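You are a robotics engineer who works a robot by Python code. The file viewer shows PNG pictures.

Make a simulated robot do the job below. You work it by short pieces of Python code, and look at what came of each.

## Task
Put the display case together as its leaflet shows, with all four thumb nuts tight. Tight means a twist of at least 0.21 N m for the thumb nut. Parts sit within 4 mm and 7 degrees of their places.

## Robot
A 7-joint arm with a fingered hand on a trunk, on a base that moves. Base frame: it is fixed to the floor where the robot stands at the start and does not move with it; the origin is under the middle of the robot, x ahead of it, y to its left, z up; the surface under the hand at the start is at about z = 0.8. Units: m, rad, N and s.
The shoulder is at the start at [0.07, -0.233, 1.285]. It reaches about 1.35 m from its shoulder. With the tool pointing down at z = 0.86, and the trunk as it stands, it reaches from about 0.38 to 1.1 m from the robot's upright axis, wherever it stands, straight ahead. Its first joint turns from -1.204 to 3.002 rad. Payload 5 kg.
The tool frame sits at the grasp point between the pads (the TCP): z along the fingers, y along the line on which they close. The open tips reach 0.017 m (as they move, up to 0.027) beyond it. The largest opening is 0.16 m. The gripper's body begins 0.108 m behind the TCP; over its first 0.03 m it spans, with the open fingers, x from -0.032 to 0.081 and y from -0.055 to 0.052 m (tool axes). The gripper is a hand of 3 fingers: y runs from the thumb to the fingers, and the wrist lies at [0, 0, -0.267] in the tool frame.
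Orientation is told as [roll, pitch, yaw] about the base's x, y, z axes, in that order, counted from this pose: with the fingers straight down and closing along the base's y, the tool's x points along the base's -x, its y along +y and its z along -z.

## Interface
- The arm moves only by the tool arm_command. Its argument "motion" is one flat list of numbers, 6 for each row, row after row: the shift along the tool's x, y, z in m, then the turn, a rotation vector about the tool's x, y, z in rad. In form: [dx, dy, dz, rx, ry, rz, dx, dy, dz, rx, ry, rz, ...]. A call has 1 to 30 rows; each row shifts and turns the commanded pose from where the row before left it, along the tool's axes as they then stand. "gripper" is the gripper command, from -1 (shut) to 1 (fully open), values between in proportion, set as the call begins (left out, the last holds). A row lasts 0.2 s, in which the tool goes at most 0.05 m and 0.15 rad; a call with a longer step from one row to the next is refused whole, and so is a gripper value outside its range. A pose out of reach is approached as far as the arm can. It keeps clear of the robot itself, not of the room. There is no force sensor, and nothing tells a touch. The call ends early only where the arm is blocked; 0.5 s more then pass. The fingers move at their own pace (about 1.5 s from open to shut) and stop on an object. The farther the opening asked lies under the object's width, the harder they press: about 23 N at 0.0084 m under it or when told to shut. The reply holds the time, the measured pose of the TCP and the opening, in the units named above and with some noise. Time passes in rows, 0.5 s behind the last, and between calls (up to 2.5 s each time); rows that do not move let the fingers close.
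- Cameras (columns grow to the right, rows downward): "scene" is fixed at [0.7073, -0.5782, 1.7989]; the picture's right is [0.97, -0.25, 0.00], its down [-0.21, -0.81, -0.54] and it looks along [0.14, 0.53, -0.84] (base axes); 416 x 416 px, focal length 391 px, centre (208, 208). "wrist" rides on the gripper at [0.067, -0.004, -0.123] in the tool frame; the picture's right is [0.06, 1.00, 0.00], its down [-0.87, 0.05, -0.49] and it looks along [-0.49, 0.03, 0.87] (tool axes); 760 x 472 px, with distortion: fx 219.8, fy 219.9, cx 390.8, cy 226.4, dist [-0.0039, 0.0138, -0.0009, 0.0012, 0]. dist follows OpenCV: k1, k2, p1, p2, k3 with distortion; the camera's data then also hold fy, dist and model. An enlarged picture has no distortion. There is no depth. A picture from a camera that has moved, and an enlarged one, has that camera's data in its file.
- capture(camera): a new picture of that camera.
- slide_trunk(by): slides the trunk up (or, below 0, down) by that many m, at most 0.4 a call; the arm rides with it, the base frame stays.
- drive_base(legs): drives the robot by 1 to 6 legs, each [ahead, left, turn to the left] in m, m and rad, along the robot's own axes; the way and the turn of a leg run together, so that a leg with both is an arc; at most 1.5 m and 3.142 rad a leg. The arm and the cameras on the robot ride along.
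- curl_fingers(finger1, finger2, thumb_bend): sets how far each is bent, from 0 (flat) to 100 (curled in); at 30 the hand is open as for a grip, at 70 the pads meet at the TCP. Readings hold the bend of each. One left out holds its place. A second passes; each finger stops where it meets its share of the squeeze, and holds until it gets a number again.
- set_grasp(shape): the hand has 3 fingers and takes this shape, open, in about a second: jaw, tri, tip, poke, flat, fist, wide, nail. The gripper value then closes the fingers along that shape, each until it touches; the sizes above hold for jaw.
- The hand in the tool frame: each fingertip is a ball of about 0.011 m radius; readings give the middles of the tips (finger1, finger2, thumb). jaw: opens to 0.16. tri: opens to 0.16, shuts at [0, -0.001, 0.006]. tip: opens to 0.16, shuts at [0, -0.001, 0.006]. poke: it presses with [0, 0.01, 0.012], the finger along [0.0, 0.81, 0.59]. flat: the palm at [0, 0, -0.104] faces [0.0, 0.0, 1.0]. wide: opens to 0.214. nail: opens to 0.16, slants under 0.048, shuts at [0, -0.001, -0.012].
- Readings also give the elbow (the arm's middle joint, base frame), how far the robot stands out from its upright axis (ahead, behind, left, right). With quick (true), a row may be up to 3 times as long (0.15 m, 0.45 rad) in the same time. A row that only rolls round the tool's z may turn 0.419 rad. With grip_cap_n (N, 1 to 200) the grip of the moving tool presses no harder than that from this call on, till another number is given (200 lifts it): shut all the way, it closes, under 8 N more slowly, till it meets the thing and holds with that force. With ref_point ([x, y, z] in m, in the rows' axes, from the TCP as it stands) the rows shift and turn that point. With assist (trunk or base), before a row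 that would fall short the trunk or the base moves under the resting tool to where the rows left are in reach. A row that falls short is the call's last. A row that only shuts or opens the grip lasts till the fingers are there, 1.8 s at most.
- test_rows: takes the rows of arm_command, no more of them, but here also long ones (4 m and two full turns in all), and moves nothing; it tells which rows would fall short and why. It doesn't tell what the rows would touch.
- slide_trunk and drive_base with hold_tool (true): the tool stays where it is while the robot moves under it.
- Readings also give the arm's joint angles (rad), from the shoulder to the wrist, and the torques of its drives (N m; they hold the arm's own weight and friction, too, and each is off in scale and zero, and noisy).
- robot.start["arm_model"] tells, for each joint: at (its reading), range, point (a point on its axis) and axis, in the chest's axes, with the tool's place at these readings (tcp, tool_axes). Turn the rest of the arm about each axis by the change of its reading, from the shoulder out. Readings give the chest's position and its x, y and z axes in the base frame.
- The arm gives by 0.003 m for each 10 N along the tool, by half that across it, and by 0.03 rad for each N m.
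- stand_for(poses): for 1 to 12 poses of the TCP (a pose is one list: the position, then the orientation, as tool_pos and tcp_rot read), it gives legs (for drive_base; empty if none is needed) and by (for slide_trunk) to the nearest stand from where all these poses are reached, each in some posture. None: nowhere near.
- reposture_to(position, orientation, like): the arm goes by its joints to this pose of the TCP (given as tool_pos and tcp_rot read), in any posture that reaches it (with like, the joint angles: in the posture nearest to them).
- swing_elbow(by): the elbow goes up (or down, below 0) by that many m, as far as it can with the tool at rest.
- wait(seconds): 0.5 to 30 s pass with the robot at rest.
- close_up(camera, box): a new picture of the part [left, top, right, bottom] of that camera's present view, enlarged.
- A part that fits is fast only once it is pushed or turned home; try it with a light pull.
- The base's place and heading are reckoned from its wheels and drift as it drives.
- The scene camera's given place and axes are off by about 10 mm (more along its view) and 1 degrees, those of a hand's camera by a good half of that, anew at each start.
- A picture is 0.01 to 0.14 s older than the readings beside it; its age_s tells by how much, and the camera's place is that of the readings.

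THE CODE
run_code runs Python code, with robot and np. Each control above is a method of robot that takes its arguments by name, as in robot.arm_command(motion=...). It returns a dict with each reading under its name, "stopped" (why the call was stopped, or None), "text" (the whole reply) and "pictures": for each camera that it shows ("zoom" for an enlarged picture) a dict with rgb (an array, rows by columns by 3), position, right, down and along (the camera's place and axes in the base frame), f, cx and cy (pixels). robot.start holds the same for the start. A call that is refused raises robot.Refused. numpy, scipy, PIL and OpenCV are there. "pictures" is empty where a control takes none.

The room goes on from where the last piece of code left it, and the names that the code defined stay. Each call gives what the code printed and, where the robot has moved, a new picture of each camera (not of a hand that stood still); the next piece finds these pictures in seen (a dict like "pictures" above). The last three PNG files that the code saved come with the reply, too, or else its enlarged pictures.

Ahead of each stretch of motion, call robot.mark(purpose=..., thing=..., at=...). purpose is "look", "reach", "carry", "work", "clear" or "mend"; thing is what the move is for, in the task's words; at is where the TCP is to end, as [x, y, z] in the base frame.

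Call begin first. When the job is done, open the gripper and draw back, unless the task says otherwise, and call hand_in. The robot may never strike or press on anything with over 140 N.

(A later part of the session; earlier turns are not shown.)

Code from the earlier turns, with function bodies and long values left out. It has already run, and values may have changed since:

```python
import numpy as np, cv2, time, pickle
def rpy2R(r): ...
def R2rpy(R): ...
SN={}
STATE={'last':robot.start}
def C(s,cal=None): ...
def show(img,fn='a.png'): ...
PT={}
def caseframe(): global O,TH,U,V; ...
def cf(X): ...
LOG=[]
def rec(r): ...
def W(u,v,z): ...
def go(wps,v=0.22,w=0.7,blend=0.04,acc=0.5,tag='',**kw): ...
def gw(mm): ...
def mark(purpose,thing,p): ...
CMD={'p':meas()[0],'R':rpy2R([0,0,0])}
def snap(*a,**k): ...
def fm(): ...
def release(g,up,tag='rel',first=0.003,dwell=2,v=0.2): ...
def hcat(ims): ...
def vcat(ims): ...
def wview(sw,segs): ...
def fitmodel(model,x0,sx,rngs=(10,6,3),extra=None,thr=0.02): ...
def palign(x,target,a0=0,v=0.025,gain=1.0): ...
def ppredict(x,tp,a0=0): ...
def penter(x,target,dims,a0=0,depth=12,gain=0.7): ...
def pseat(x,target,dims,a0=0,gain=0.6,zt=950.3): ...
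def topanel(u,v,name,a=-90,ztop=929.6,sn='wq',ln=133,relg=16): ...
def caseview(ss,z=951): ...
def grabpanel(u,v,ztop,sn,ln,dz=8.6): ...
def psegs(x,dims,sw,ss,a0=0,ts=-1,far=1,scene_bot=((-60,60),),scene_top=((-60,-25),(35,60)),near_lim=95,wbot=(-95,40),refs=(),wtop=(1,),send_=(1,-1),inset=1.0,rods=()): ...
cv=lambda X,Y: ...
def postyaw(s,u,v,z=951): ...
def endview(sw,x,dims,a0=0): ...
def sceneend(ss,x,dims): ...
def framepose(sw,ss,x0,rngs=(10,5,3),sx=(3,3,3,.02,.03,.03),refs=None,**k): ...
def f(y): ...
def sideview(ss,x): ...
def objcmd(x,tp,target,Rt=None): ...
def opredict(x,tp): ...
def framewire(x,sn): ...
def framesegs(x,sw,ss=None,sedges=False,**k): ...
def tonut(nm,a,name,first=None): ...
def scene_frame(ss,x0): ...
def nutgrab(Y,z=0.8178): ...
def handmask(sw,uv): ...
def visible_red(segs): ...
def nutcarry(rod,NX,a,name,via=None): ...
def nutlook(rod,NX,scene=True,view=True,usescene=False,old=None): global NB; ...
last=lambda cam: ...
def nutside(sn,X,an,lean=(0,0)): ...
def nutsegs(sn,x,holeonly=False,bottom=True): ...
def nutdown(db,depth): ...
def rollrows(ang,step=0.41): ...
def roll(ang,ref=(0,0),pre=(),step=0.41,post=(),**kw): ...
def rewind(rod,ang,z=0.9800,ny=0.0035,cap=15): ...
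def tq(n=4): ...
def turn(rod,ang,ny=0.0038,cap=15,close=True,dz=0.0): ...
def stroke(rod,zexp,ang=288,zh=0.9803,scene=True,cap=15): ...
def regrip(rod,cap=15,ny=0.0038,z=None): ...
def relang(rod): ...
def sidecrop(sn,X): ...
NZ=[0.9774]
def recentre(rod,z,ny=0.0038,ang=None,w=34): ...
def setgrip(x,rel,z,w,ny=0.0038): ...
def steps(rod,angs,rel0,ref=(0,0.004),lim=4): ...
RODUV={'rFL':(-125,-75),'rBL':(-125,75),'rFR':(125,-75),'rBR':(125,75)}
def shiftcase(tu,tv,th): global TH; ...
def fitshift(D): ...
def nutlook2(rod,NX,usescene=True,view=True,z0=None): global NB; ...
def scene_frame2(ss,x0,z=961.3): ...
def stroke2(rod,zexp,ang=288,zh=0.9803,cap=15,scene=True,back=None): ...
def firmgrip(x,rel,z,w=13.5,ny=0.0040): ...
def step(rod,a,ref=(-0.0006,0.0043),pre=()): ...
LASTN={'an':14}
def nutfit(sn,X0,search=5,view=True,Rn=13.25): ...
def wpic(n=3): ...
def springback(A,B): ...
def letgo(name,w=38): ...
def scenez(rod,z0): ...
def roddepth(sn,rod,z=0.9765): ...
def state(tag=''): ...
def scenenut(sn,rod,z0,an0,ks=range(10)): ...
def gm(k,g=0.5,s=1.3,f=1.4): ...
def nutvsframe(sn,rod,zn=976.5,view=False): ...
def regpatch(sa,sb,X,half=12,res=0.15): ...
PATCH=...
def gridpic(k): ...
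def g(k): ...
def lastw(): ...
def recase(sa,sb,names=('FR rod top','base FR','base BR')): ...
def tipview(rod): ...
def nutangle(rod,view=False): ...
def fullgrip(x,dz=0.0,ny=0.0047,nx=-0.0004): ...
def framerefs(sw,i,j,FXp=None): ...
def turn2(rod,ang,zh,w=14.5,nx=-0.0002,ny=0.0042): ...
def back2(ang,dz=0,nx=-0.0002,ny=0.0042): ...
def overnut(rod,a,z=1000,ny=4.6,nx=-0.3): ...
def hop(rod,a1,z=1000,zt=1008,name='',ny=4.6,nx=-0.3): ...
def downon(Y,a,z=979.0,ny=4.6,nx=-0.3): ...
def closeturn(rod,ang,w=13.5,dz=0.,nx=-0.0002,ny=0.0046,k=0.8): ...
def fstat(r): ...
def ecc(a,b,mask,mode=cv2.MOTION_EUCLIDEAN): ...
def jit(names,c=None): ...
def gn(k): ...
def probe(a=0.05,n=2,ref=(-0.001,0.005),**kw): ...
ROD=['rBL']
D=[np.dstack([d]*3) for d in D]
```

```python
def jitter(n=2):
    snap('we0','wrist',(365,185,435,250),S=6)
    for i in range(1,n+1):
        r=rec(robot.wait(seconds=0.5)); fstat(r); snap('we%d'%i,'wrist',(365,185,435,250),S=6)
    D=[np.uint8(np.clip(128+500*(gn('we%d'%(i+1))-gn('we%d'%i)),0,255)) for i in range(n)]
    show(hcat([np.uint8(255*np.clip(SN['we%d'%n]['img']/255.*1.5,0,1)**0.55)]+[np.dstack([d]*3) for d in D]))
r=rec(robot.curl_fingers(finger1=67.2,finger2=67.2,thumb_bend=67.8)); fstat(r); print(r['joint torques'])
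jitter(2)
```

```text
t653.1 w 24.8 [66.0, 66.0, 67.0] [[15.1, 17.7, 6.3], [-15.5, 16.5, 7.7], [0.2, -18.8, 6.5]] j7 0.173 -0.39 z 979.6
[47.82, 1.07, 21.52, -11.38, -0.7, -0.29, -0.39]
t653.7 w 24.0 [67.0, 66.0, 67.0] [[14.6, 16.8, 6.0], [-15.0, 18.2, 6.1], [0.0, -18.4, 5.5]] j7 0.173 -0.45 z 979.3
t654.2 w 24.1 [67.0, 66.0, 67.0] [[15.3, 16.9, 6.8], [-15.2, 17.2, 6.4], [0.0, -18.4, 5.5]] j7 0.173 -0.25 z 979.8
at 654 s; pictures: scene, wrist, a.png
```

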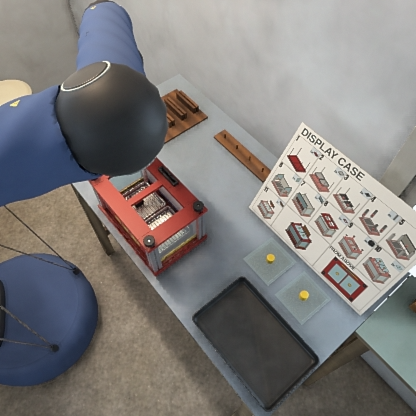

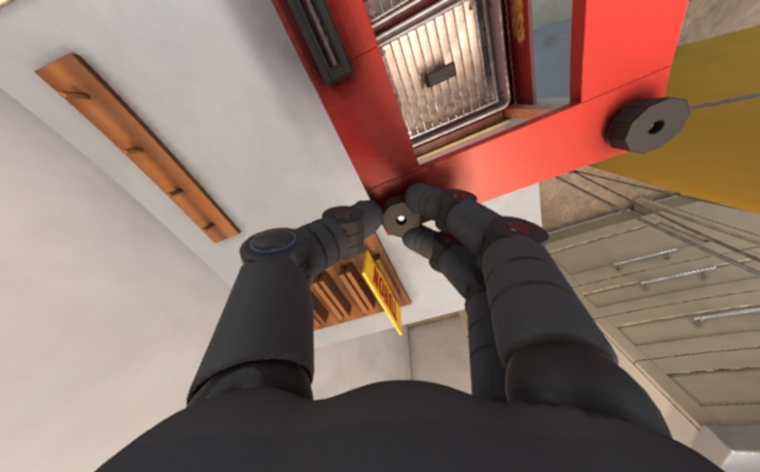

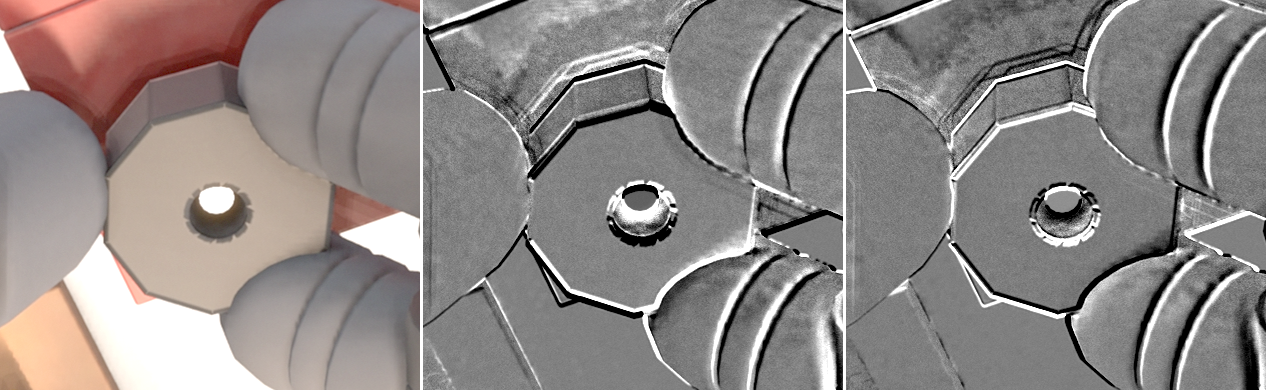

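```python
an,z,x,im=nutangle('rBL')
r=rec(robot.curl_fingers(finger1=65.6,finger2=65.6,thumb_bend=67.5)); fstat(r)
r=roll(0,(0,0),pre=[(float(x[0]),float(x[1]-0.0035),0,0,0,0)]); fstat(r)
an,z,x,im=nutangle('rBL')
jitter(2)
```

```text
nut flat -7 rel hand 1.1 in tool [-0.5  5.7  3.6] off rod [0. 0.]
t655.4 w 27.9 [65.0, 65.0, 67.0] [[15.3, 20.8, 5.7], [-14.9, 21.4, 5.7], [0.0, -18.4, 5.5]] j7 0.175 -0.52 z 979.4
roll t656.1 tcp [-123.8   77.4  980. ] a 63.92 zdir(u,v) [-4.  -1.4] | err [-3.3 -2.4  2. ] [-1.4  4.   2.6] | w 27.1 q [ 1.97  0.25 -1.92  2.02 -1.18  0.24  0.18]
   tq [48.8, 0.3, 25.16, -10.24, -0.08, 0.03, -0.22] [[15.3, 20.8, 5.7], [-14.9, 21.4, 5.7], [0.0, -18.4, 5.5]]
t656.1 w 27.1 [65.0, 65.0, 67.0] [[15.3, 20.8, 5.7], [-14.9, 21.4, 5.7], [0.0, -18.4, 5.5]] j7 0.178 -0.22 z 980.0
   nut flat -3 rel hand 5.1 in tool [-0.9  3.4  3.5] off rod [-0.7  0.4]
t656.6 w 26.0 [65.0, 65.0, 68.0] [[15.3, 20.8, 5.7], [-14.9, 21.4, 5.7], [-0.4, -18.0, 5.2]] j7 0.178 -0.37 z 980.8
t657.1 w 27.0 [65.0, 65.0, 66.0] [[15.3, 20.8, 5.7], [-14.9, 21.4, 5.7], [-0.2, -18.9, 3.7]] j7 0.178 -0.39 z 980.3
at 657 s; pictures: scene, wrist, a.png
```

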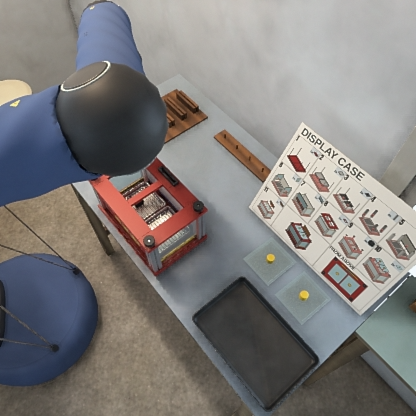

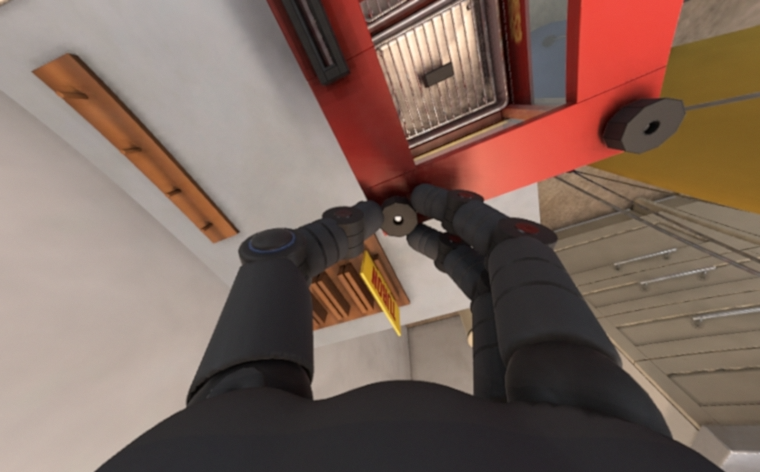

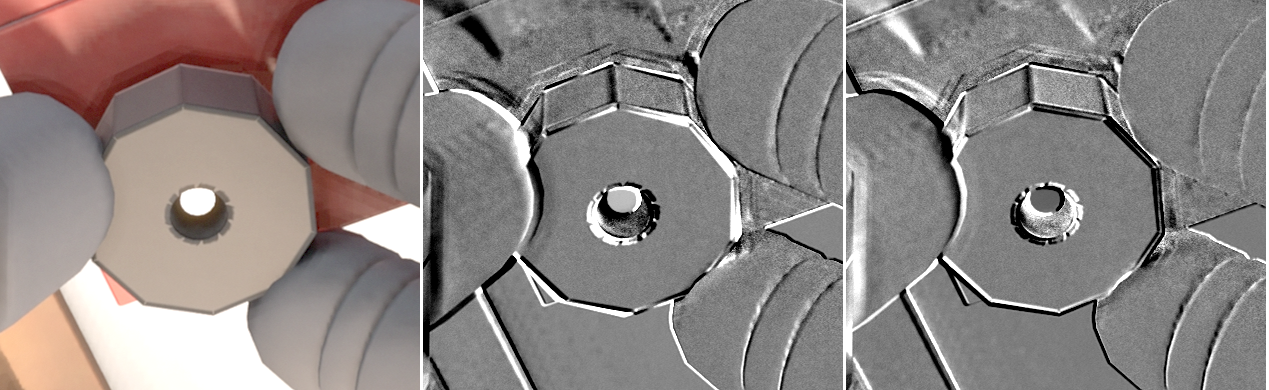

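```python
an,z,x,im=nutangle('rBL'); p,R=fm(); a0=np.degrees(R2rpy(R)[2]-TH); rel=(an-a0+18)%36-18
print('cmd z',CMD['p'][2])
r=roll(-np.radians(rel+72),(float(x[0]),float(x[1])),pre=[(0,)*6]*2,post=[(float(x[0]+0.0002),float(x[1]-0.0040),float(CMD['p'][2]-0.9768),0,0,0)],gripper=gw(34),grip_cap_n=200); fstat(r)
an,z,x,im=nutangle('rBL'); tipview('rBL')
```

```text
nut flat 3 rel hand 11.1 in tool [-0.5  3.6  3.1] off rod [ 0.6 -0.3]
cmd z 0.978
roll t659.6 tcp [-128.3   76.4  979.9] a 147.11 zdir(u,v) [ 3.1 -4.4] | err [-2.5 -2.6  3.1] [-4.4 -3.1  3.7] | w 35.3 q [ 2.07  0.2  -2.03  2.03 -1.05  0.29 -1.24]
   tq [47.78, -0.38, 22.49, -10.68, -0.19, -0.11, -0.21] [[15.7, 27.8, 6.1], [-15.1, 28.2, 5.8], [-0.2, -30.4, 5.2]]
t659.6 w 35.3 [61.0, 62.0, 61.0] [[15.7, 27.8, 6.1], [-15.1, 28.2, 5.8], [-0.2, -30.4, 5.2]] j7 -1.236 -0.21 z 979.9
   nut flat 4 rel hand 0.8 in tool [0.9 4.1 3.2] off rod [ 0.6 -0.3]
at 660 s; pictures: scene, wrist, a.png
```

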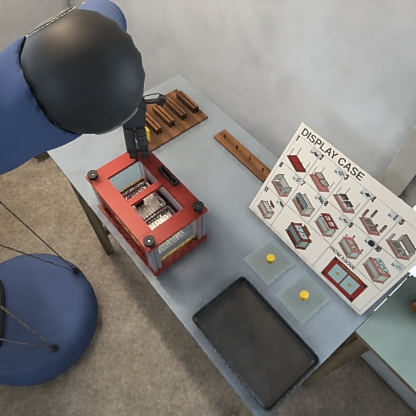

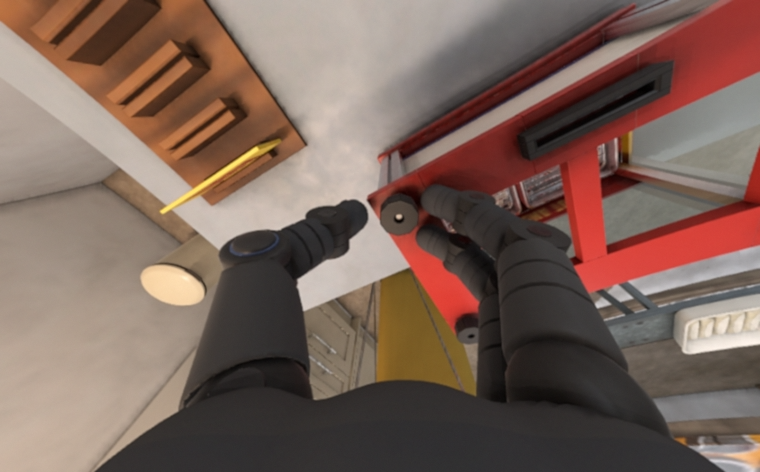

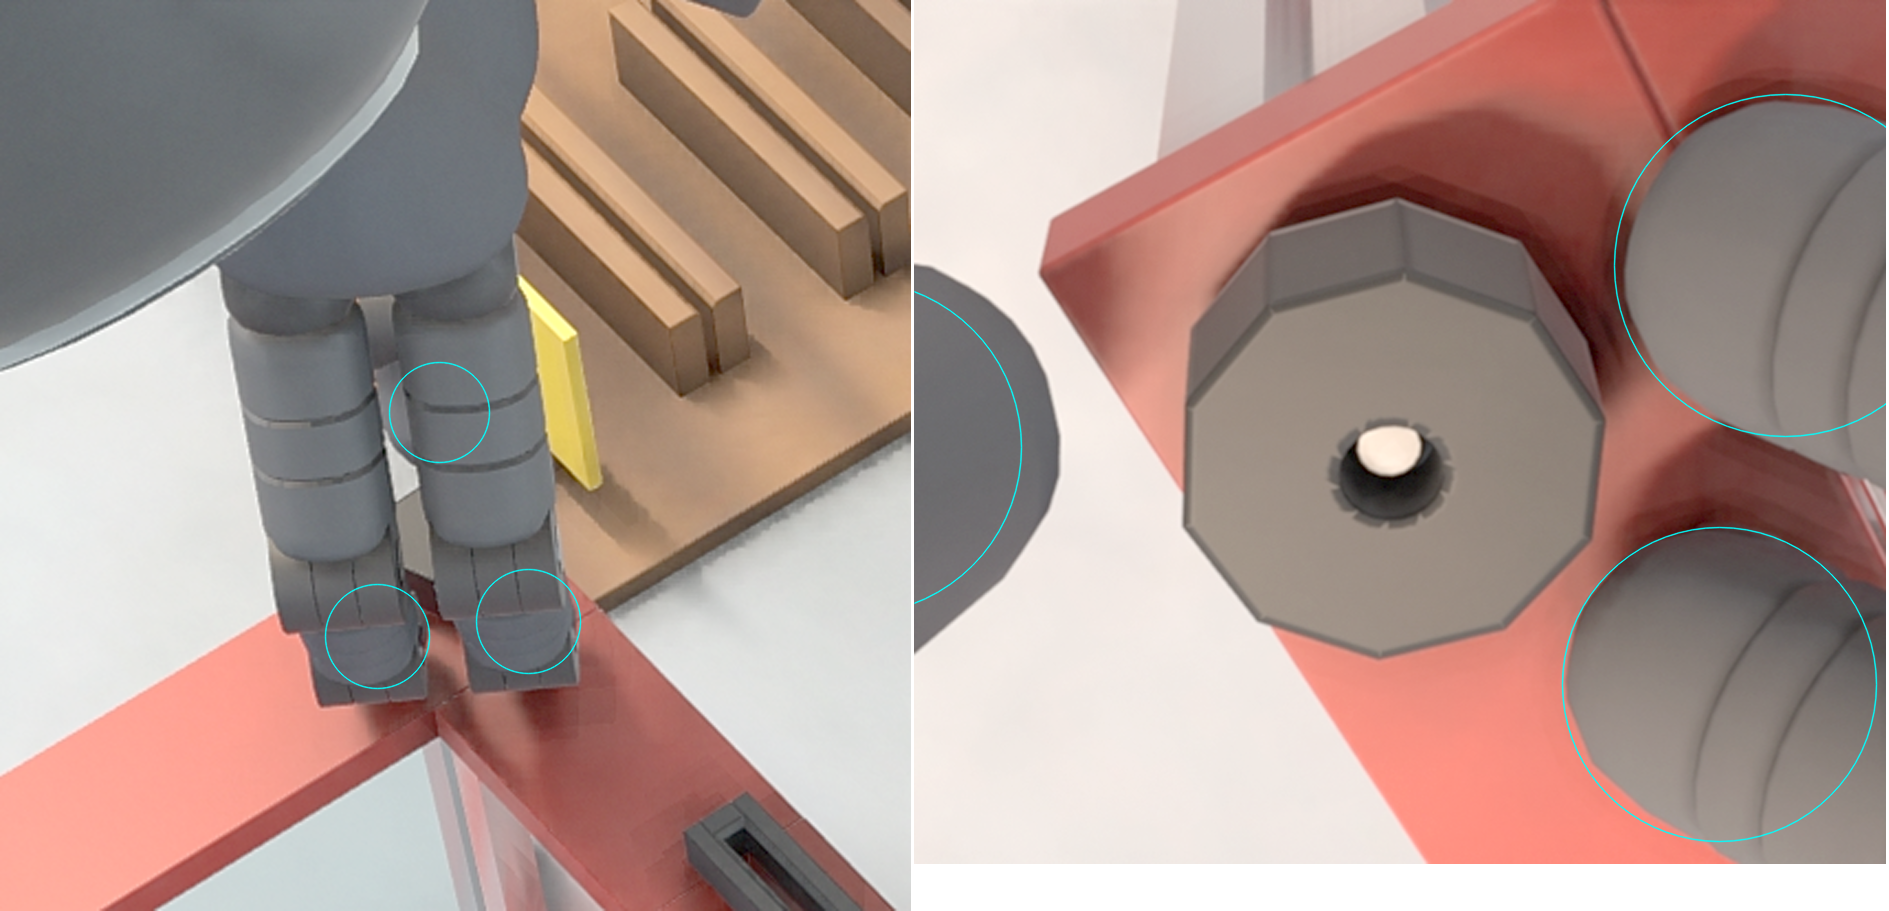

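```python
r=roll(0,(0,0),pre=[(0.0010,0.0002,0.0016,0,0,0)]); fstat(r); an,z,x,im=nutangle('rBL')
```

```text
roll t660.1 tcp [-127.9   76.7  979.6] a 147.00 zdir(u,v) [ 5.9 -7.4] | err [-2.8 -3.1  4.4] [-7.4 -5.9  1.7] | w 35.4 q [ 2.06  0.2  -2.03  2.02 -1.06  0.29 -1.24]
   tq [44.01, 1.72, 19.98, -12.66, -0.03, -0.92, -0.3] [[15.7, 27.8, 6.1], [-15.1, 28.2, 5.8], [-0.2, -30.4, 5.2]]
t660.1 w 35.4 [61.0, 62.0, 61.0] [[15.7, 27.8, 6.1], [-15.1, 28.2, 5.8], [-0.2, -30.4, 5.2]] j7 -1.236 -0.3 z 979.6
   nut flat 4 rel hand 1.0 in tool [0.4 4.  3. ] off rod [ 1.  -0.4]
at 660 s; pictures: scene, wrist, 2474_zoom.png, 2475_zoom.png
```

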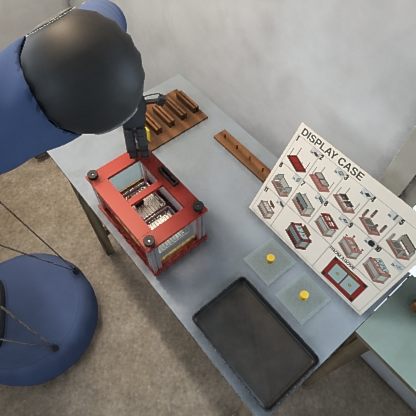

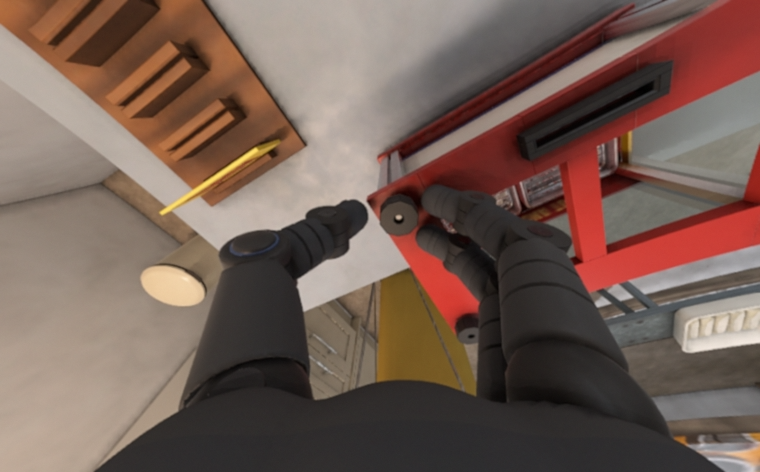

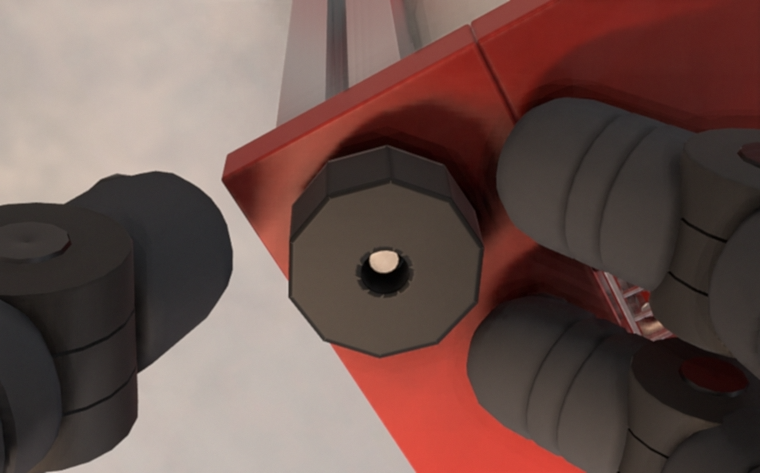

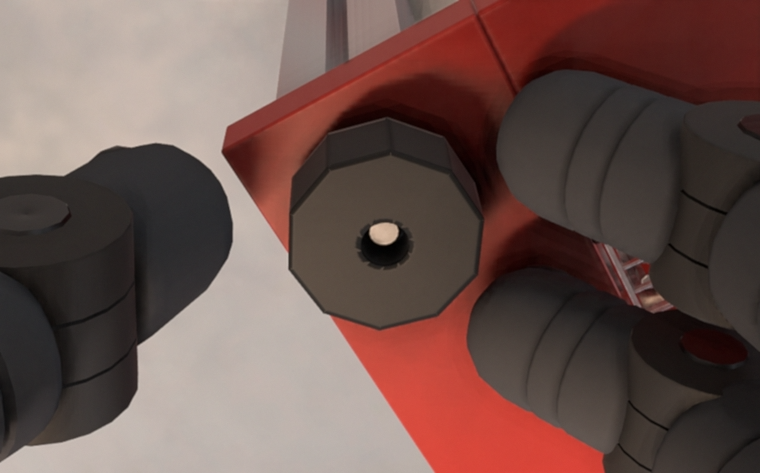

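```python
print({k:(v.shape if hasattr(v,'shape') else v) for k,v in SN[lastw()].items()})
ks=[k for k in SN if k.startswith('w') and k[1:].isdigit()]; print(len(ks),ks[-5:])
```

```text
{'name': 'w486', 'cam': 'wrist', 'img': (500, 630, 3), 'f': 1099.0, 'cx': 278.50000000000006, 'cy': 306.5, 'pos0': (3,), 'R0': (3, 3), 'box': (335.0, 165.0, 461.0, 265.0), 'S': 5, 'tcp': (3,), 'rpy': (3,), 'raw': (array([0.7133, 0.1478, 0.9796]), array([ 0.009, -0.003,  3.019]), array([0.7804, 0.1433, 1.1014]), array([[-0.061 , -0.8681, -0.4926],
       [-0.9981,  0.0571,  0.0228],
       [ 0.0083,  0.4931, -0.87  ]]))}
233 ['w482', 'w483', 'w484', 'w485', 'w486']
at 660 s; pictures: none, as the robot has not moved
```

```python
def nut3d(sn):
    s=SN[sn]; tcp=np.array(s['raw'][0]); c=cf(tcp)*1e3
    rod=min(RODUV,key=lambda k:np.hypot(c[0]-RODUV[k][0],c[1]-RODUV[k][1]))
    if np.hypot(c[0]-RODUV[rod][0],c[1]-RODUV[rod][1])>15: return None
    R=rpy2R(s['rpy']); z=0.9765
    Y,an,ap,im=nutfit(sn,np.r_[PT[rod][:2],z],4)
    def model(x):
        T=W(x[0],x[1],z*1e3); S=[]
        for k in range(10):
            t=x[2]+np.radians(36*k); n=np.cos(t)*U+np.sin(t)*V; tt=-np.sin(t)*U+np.cos(t)*V
            S.append((sn,T+(x[3]*n-3*tt)*1e-3,T+(x[3]*n+3*tt)*1e-3,5))
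        return S
    x,sd,m=fitmodel(model,np.r_[cf(Y)[:2]*1e3,np.radians(an),ap],[0.3,0.3,0.03,0.2],rngs=(3,2))
    Y=W(x[0],x[1],z*1e3); cp=C(sn)['pos']; Y=cp+(Y-cp)*13.1/x[3]
    tl=min(LOG,key=lambda l:np.linalg.norm(np.array(l['tool_pos'])-tcp)+0.01*np.linalg.norm(np.array(l['tcp_rot'])-s['raw'][1]))
    return rod,tl['t'],tl['gripper_width']*1e3,tcp[2]*1e3,R.T@(Y-s['tcp'])*1e3,np.degrees(x[2]),sd[3]/13.1*125,np.degrees(s['rpy'][2]-TH)
for k in ks[-62:]:
    try:
        o=nut3d(k)
        if o: print(k,o[0],'t%.1f w%.1f z%.1f'%o[1:4],np.round(o[4],1),'flat %.1f sd %.1f a %.0f'%o[5:])
    except Exception as e: print(k,e)
```

```text
w390 rBR t527.3 w39.2 z979.6 [-1.2  5.   4.6] flat -12.7 sd 0.3 a 66
w392 rBR t529.3 w19.7 z980.6 [0.5 5.2 4.2] flat -15.7 sd 0.4 a 66
w393 rBR t531.5 w8.4 z982.5 [-2.3  7.7  3.6] flat -5.9 sd 0.6 a -95
w394 rBR t533.0 w39.0 z980.0 [0.8 6.9 0.4] flat 4.3 sd 0.3 a -95
w400 rFR t546.1 w20.5 z998.2 [-0.6 -1.2 20.4] flat -12.6 sd 0.6 a -177
w402 rFR t546.1 w20.5 z998.2 [-0.8 -1.2 20.7] flat -12.5 sd 0.6 a -177
w404 rFR t546.9 w20.5 z993.7 [ 0.2  3.3 12.8] flat 1.4 sd 0.6 a -177
w406 rFR t548.5 w20.5 z986.1 [-2.5  3.1  4. ] flat 0.5 sd 0.3 a -177
w408 rFR t551.9 w18.1 z983.4 [-0.2  4.5  3.8] flat 16.8 sd 0.3 a -92
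w410 rFR t556.9 w35.9 z982.5 [-1.1  3.6  2.1] flat 16.0 sd 0.3 a -166
w411 rFR t561.2 w19.1 z980.5 [ 0.9  4.4 -0.3] flat -17.1 sd 0.3 a -92
w413 rFR t566.0 w37.2 z980.7 [1.1 4.3 0.7] flat -17.0 sd 0.3 a -164
w414 rFR t570.5 w19.5 z980.4 [0.6 4.  0.1] flat -17.1 sd 0.3 a -92
w416 rFR t575.3 w36.3 z979.5 [0.7 4.1 1.5] flat -17.5 sd 0.3 a -164
w417 rFR t579.5 w19.6 z980.9 [-0.1  4.3  1.2] flat -14.7 sd 0.3 a -92
w419 rFR t583.1 w35.2 z979.5 [-0.8  4.8  4.1] flat -14.8 sd 0.3 a 57
w420 rFR t587.3 w19.0 z979.9 [0.9 4.8 1.5] flat -18.3 sd 0.3 a -92
w422 rFR t592.2 w36.6 z980.8 [0.8 5.1 2.5] flat 17.1 sd 0.3 a -162
w423 rFR t594.9 w19.1 z979.6 [-1.1  4.5  5. ] flat -13.4 sd 0.3 a -194
w424 rFR t596.2 w19.7 z980.4 [-1.4  4.6  5. ] flat -4.8 sd 0.3 a 137
w425 rFR t597.5 w19.2 z979.9 [-1.2  5.1  4.8] flat 2.1 sd 0.3 a 108
w426 rFR t598.8 w19.9 z980.2 [-1.6  5.1  5.1] flat 11.4 sd 0.3 a 80
w427 rFR t600.0 w19.3 z980.3 [-1.7  5.4  5. ] flat -16.3 sd 0.4 a 51
w428 rFR t601.4 w19.1 z980.3 [-1.6  5.2  5.1] flat -9.2 sd 0.3 a 22
w429 rFR t602.5 w19.2 z979.6 [0.5 5.  1.8] flat 0.9 sd 0.4 a -6
w430 rFR t603.6 w19.2 z980.4 [-1.6  4.7  5.3] flat 10.8 sd 0.4 a -35
w431 rFR t604.9 w19.1 z979.7 [-0.3  4.4  2.8] flat -16.0 sd 0.4 a -64
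w433 rFR t606.0 w19.2 z980.2 [-0.5  4.3  2.1] flat -0.2 sd 0.3 a -94
w434 rFR t607.0 w19.2 z980.3 [-0.5  4.3  2.1] flat -0.1 sd 0.3 a -94
w436 rFR t608.5 w36.7 z980.1 [0.7 5.1 1.6] flat 1.2 sd 0.3 a -94
w437 rFR t610.5 w36.7 z980.2 [-1.2  5.6  4.1] flat 0.7 sd 0.3 a 39
w438 rFR t610.5 w36.7 z980.2 [-1.2  5.6  4.1] flat 0.3 sd 0.3 a 39
w439 rFR t610.5 w36.7 z980.2 [-1.2  5.6  4.1] flat 0.7 sd 0.3 a 39
w440 rFR t612.7 w19.6 z980.1 [-2.8  4.8  4.8] flat -9.4 sd 0.3 a 9
w441 rFR t613.6 w19.7 z978.7 [-1.5  4.7  3.2] flat 8.2 sd 0.3 a -17
w442 rFR t617.0 w38.0 z980.1 [-0.4  4.3  4.8] flat 8.6 sd 0.3 a -18
w443 rFR t619.2 w14.2 z979.8 [-1.3  5.1  2. ] flat 8.0 sd 0.4 a -56
w444 rFR t620.5 w38.3 z979.9 [-1.7  5.5  4. ] flat 8.9 sd 0.3 a -56
w451 rBL t629.7 w36.6 z979.9 [0.5 5.2 4.1] flat 7.0 sd 0.3 a -138
w452 rBL t629.7 w36.6 z979.9 [0.5 5.2 4.1] flat 7.0 sd 0.3 a -138
w453 rBL t631.9 w15.5 z980.6 [-1.2  4.6  4.9] flat -16.1 sd 0.4 a -165
w458 rBL t635.2 w16.0 z981.2 [1.  4.4 1.5] flat -4.7 sd 0.4 a -194
w459 rBL t636.5 w14.5 z981.7 [-1.8  5.2  5.9] flat 3.4 sd 0.4 a 137
w460 rBL t637.7 w15.4 z981.0 [-1.6  5.3  5.9] flat 10.3 sd 0.4 a 109
w461 rBL t639.4 w15.4 z979.9 [-1.1  5.3  5.4] flat -17.9 sd 0.4 a 80
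w462 rBL t640.6 w15.4 z980.6 [-1.1  5.1  5.3] flat -7.8 sd 0.4 a 51
w463 rBL t641.9 w15.4 z980.5 [-0.4  5.3  4.9] flat 11.0 sd 0.4 a 23
w465 rBL t641.9 w15.4 z980.5 [-0.6  5.2  5.3] flat 10.7 sd 0.4 a 23
w466 rBL t644.9 w37.3 z978.5 [-1.2  4.9  4.1] flat 11.2 sd 0.3 a 119
w467 rBL t645.9 w19.0 z978.5 [-1.3  5.4  4.1] flat 11.2 sd 0.4 a 119
w468 rBL t646.8 w17.1 z978.5 [-1.   5.4  3.5] flat 11.3 sd 0.4 a 119
w469 rBL t648.1 w16.9 z979.4 [-2.5  5.2  5. ] flat -4.5 sd 0.4 a 93
w470 rBL t649.2 w13.1 z980.7 [-2.2  5.5  5.4] flat 15.6 sd 0.4 a 67
w475 rBL t649.2 w13.1 z980.7 [-2.1  5.5  5.3] flat 15.6 sd 0.4 a 67
w477 rBL t650.3 w12.9 z979.2 [-0.7  5.8  4.7] flat 15.2 sd 0.4 a 64
w482 rBL t654.2 w24.1 z979.8 [-1.3  5.9  5. ] flat -7.2 sd 0.3 a 64
w483 rBL t656.1 w27.1 z980.0 [-1.5  3.5  4.8] flat -2.7 sd 0.4 a 64
w484 rBL t657.1 w27.0 z980.3 [-0.7  3.8  3.4] flat 3.0 sd 0.4 a 64
w485 rBL t659.6 w35.3 z979.9 [0.7 4.2 3.5] flat 4.2 sd 0.3 a 147
w486 rBL t660.1 w35.4 z979.6 [0.2 4.  3.4] flat 4.0 sd 0.3 a 147
at 660 s; pictures: none, as the robot has not moved
```

```python
r=rec(robot.arm_command(motion=[0.]*24,gripper=gw(13.5),grip_cap_n=200)); fstat(r); print(r['joint torques'])
jitter(2); an,z,x,im=nutangle('rBL'); LASTN['an']=an
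```

```text
t661.8 w 17.1 [69.0, 68.0, 66.0] [[14.9, 15.1, 4.5], [-14.9, 16.0, 4.7], [0.8, -16.8, 3.1]] j7 -1.236 -0.13 z 978.4
[46.83, 1.91, 20.84, -10.87, -0.99, 0.34, -0.13]
t662.3 w 17.0 [68.0, 68.0, 66.0] [[14.9, 15.1, 4.5], [-14.9, 16.0, 4.7], [0.8, -16.8, 3.1]] j7 -1.236 -0.22 z 978.5
t662.8 w 15.1 [68.0, 68.0, 66.0] [[14.7, 14.4, 5.3], [-15.2, 16.3, 6.2], [0.3, -17.2, 3.6]] j7 -1.236 -0.32 z 978.3
   nut flat 10 rel hand 7.1 in tool [-0.3  5.2  1.8] off rod [ 1. -0.]
at 663 s; pictures: scene, wrist, a.png
```

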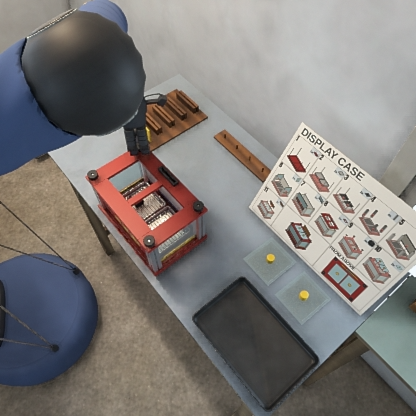

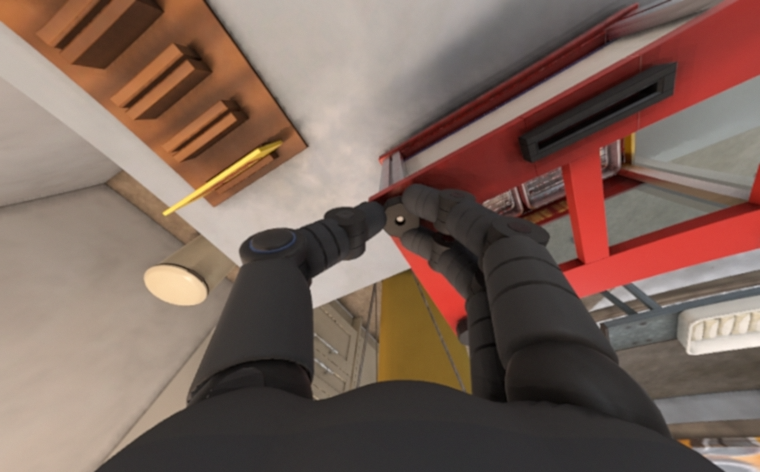

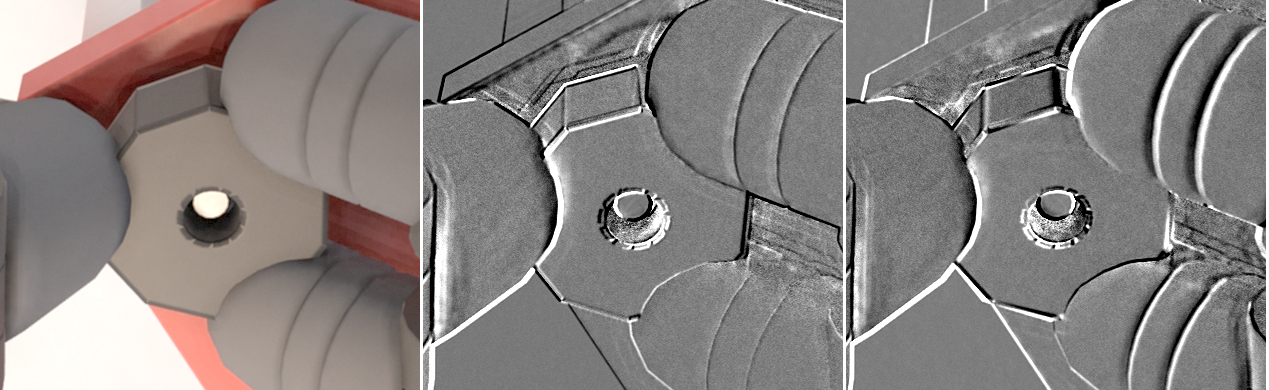

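```python
def two(k):
    snap(k+'a','scene',(80,140,218,278)); snap(k+'b','wrist',(380,40,760,300),S=2)
two('j0'); r=rec(robot.wait(seconds=0.5)); fstat(r); two('j1')
def dif(a,b,g=400):
    d=cv2.GaussianBlur(gn(a)-gn(b),(0,0),1.0); return np.dstack([np.uint8(np.clip(128+g*d,0,255))]*3)
show(hcat([dif('j1a','j0a',800),SN['j1a']['img']]))
an,z,x,im=nutangle('rBL')
```

```text
t663.4 w 15.3 [68.0, 67.0, 66.0] [[14.6, 15.3, 5.9], [-15.2, 15.6, 4.8], [-0.2, -16.9, 3.8]] j7 -1.236 -0.26 z 978.3
   nut flat 13 rel hand 10.1 in tool [0.2 4.6 1.9] off rod [ 0.8 -0.6]
at 663 s; pictures: scene, wrist, a.png
```

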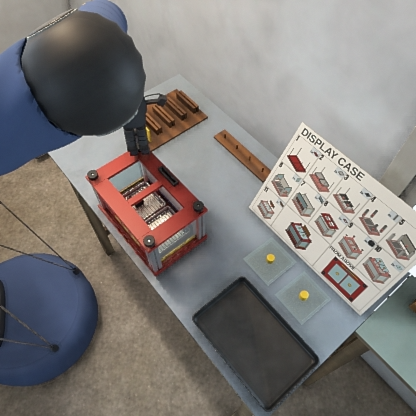

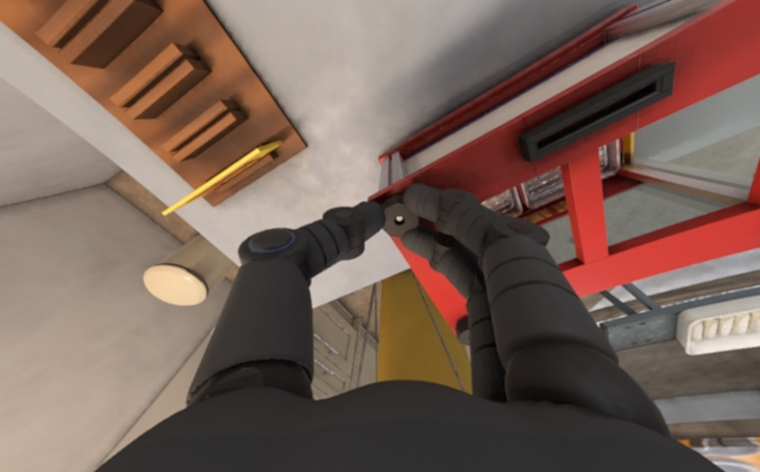

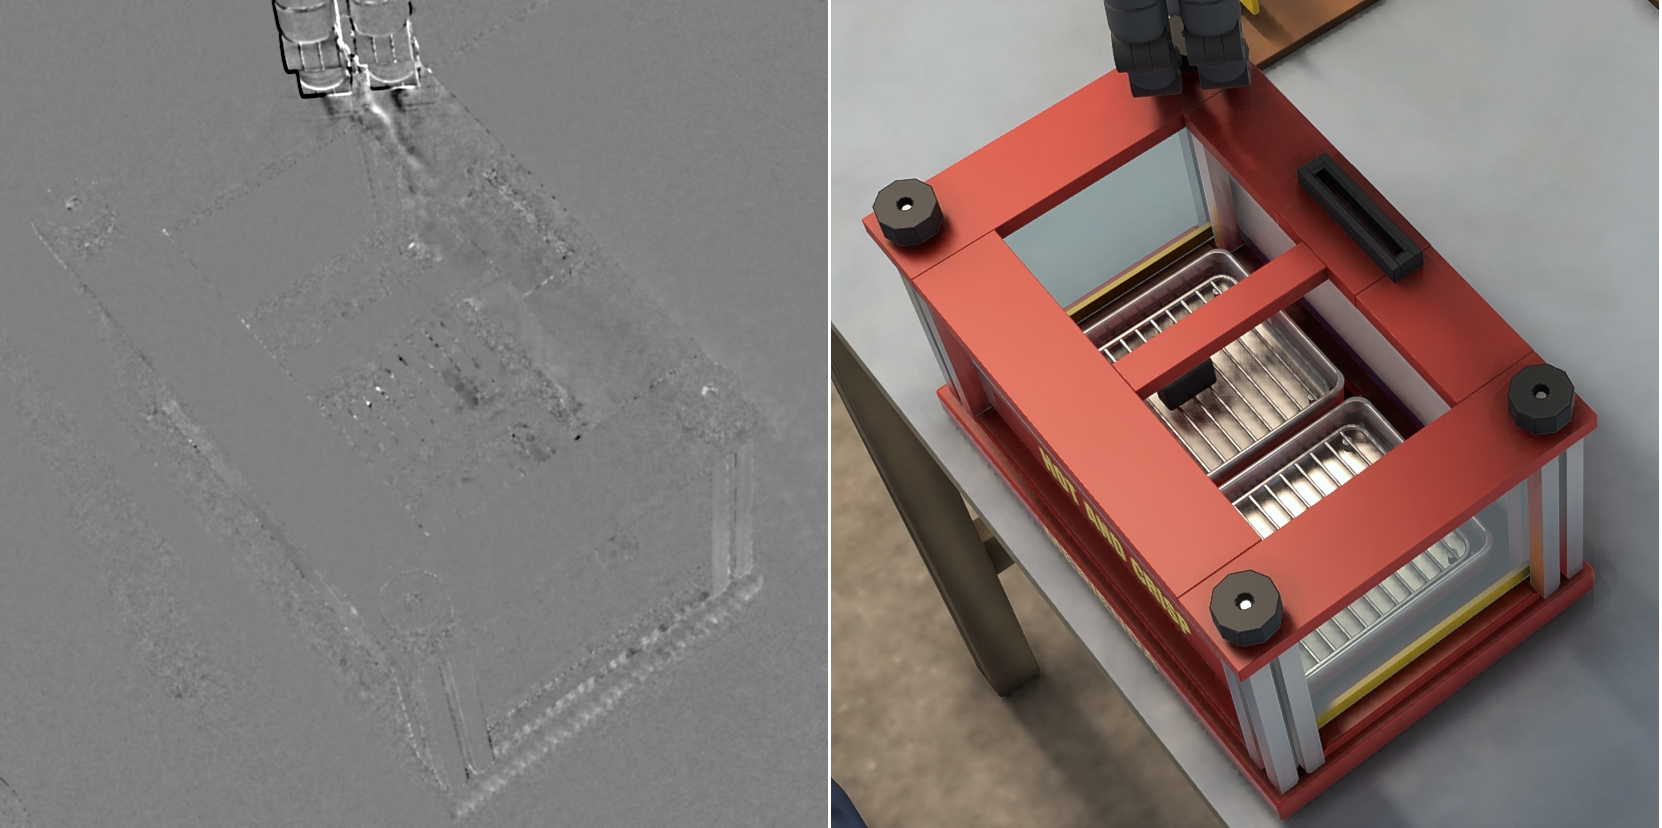

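```python
def tof(s):
    return min(LOG,key=lambda l:np.linalg.norm(np.array(l['tool_pos'])-s['raw'][0])+0.01*np.linalg.norm(np.array(l['tcp_rot'])-s['raw'][1]))['t']
for k,s in SN.items():
    if s['cam']=='scene' and 'raw' in s and (s['box'][2]-s['box'][0])>100:
        try: print(k,tof(s),s['box'],end=' | ')
        except Exception as e: pass
print(); print(PATCH)
```

```text
{'FR rod top': (125, -75, 972.8, 8), 'frame FR corner': (141, -92, 961.3, 12), 'frame seam front': (100, -91, 961.3, 12), 'win R front corner': (100, -51, 961.3, 12), 'bar front': (0, -51, 961.3, 16), 'bar back': (0, 49, 961.3, 16), 'holder L': (-33, 74, 969, 12), 'base FR': (145, -95, 808, 14), 'base BR': (145, 95, 808, 14), 'rack R handle': (54, 0, 850, 16)}
at 663 s; pictures: none, as the robot has not moved
```

```python
for k,s in SN.items():
    if s.get('cam')=='scene' and (s['box'][2]-s['box'][0])>100: print(k,tuple(int(b) for b in s['box']),end=' | ')
```

```text
s0 (0, 0, 416, 416) | s1 (50, 100, 250, 290) | s2 (90, 140, 215, 280) | s5 (85, 135, 215, 270) | s6 (85, 135, 215, 270) | s7 (85, 135, 215, 270) | sp3 (120, 80, 230, 240) | s8 (85, 135, 215, 270) | sq3 (70, 95, 175, 215) | s9 (85, 135, 215, 270) | sq7 (125, 165, 230, 270) | s10 (85, 135, 215, 270) | sf3 (60, 110, 180, 280) | s11 (85, 135, 215, 280) | st2 (50, 100, 160, 210) | st4 (50, 100, 160, 210) | st5 (80, 130, 220, 270) | st6 (110, 150, 220, 260) | st7 (110, 150, 220, 260) | s12 (80, 130, 220, 280) | sN1 (80, 140, 218, 278) | sN2 (80, 140, 218, 278) | sN3 (80, 140, 218, 278) | sN4 (80, 140, 218, 278) | sN5 (80, 140, 218, 278) | sN6 (80, 140, 218, 278) | sN7 (80, 140, 218, 278) | j0a (80, 140, 218, 278) | j1a (80, 140, 218, 278) |
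at 663 s; pictures: none, as the robot has not moved
```

```python
mark('mend','first thumb nut',CMD['p']+[0,0,0.024])
r=release(gw(36),0.026,first=0.002,dwell=2,v=0.1)
r=rec(robot.set_grasp(shape='tip')); fstat(r); print(r['shape'])
r=rec(robot.arm_command(motion=[0.]*6,gripper=gw(36))); fstat(r)
```

```text
rel t664.9 tcp [-127.8   78.1 1003.1] a 147.00 zdir(u,v) [-0.5 -4.4] | err [-2.7 -1.7  1.9] [-4.4  0.5  1.7] | w 37.0 q [ 2.1   0.21 -2.02  2.03 -1.06  0.32 -1.24]
t665.8 w 152.1 [31.0, 31.0, 32.0] [[15.2, 89.4, 7.0], [-14.7, 87.6, 6.6], [-0.5, -89.9, 4.8]] j7 -1.237 -0.2 z 1003.5
tip
t668.6 w 35.0 [62.0, 62.0, 61.0] [[15.6, 26.4, 5.5], [-14.3, 26.0, 6.4], [-0.6, -29.4, 4.0]] j7 -1.237 -0.28 z 1003.5
at 669 s; pictures: scene, wrist
```

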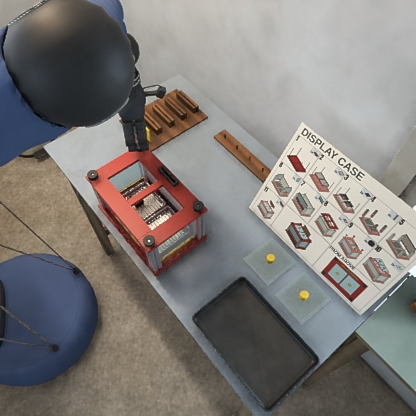

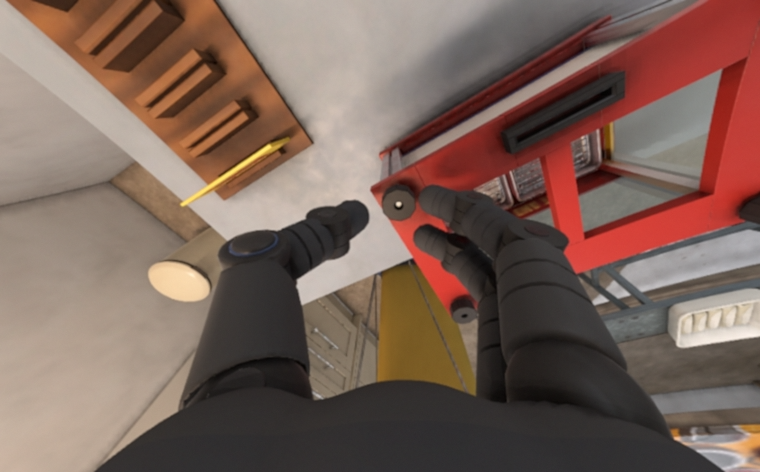

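```python
snap('wB2','wrist',(335,130,461,250),S=5)
Y,an,ap,im=nutfit('wB2',np.r_[PT['rBL'][:2],0.9766],4,Rn=13.25); print(an)
a1=an+36*np.round((150-an)/36); t,R1=downon(Y,a1,977.8,ny=3.0,nx=0.3)
r=go([(np.r_[t[:2],0.992],R1),(t,R1)],v=0.08,w=0.6,blend=0.003,acc=0.3)
NZ[0]=0.9766; an,z,x,im=nutangle('rBL')
```

```text
14.0
 t669.9 tcp [-127.    76.3  980.1] a 158.18 zdir(u,v) [ 2.2 -5.2] | err [-2.8 -1.4  2.3] [-5.2 -2.2  3.2] | w 36.1 q [ 2.08  0.2  -2.05  2.03 -1.03  0.29 -1.43]
   nut flat 14 rel hand -0.2 in tool [0.3 2.6 3.5] off rod [-0.  -0.2]
at 670 s; pictures: scene, wrist, 2521_zoom.png, 2525_zoom.png, 2526_zoom.png
```

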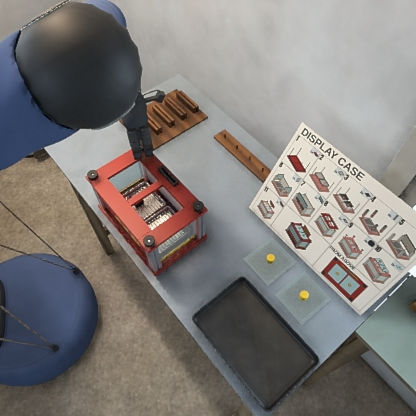

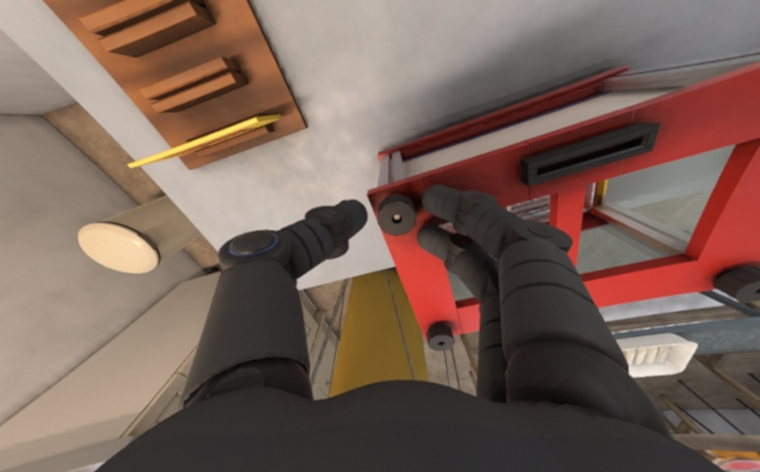

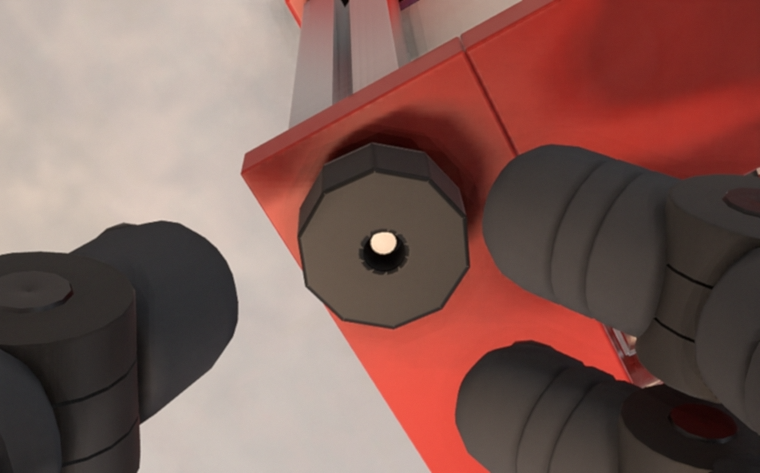

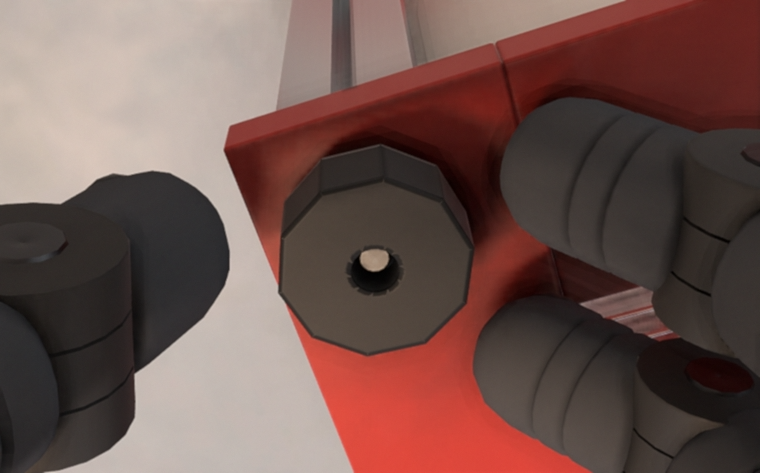

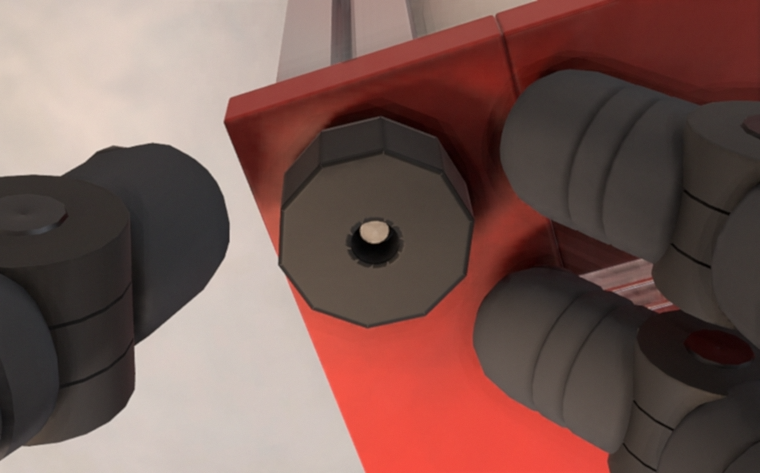

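```python
mark('work','first thumb nut',CMD['p'])
r=rec(robot.arm_command(motion=[0.]*24,gripper=gw(13.5),grip_cap_n=200)); fstat(r); print(r['joint torques'])
jitter(2); an,z,x,im=nutangle('rBL'); LASTN['an']=an
```

```text
t671.6 w 19.9 [66.0, 67.0, 65.0] [[14.3, 18.7, 5.1], [-14.4, 17.9, 5.5], [-0.6, -20.0, 4.2]] j7 -1.426 -0.44 z 978.7
[47.91, 3.98, 20.8, -13.75, -1.03, 0.02, -0.44]
t672.1 w 19.8 [66.0, 67.0, 65.0] [[14.3, 18.7, 5.1], [-14.4, 17.9, 5.5], [-0.6, -20.0, 4.2]] j7 -1.426 -0.19 z 978.8
t672.6 w 19.8 [66.0, 67.0, 65.0] [[14.3, 18.7, 5.1], [-14.4, 17.9, 5.5], [-0.6, -20.0, 4.2]] j7 -1.426 -0.33 z 978.8
   nut flat 13 rel hand -1.2 in tool [0.4 3.3 2.6] off rod [ 1.2 -0.1]
at 673 s; pictures: scene, wrist, a.png
```

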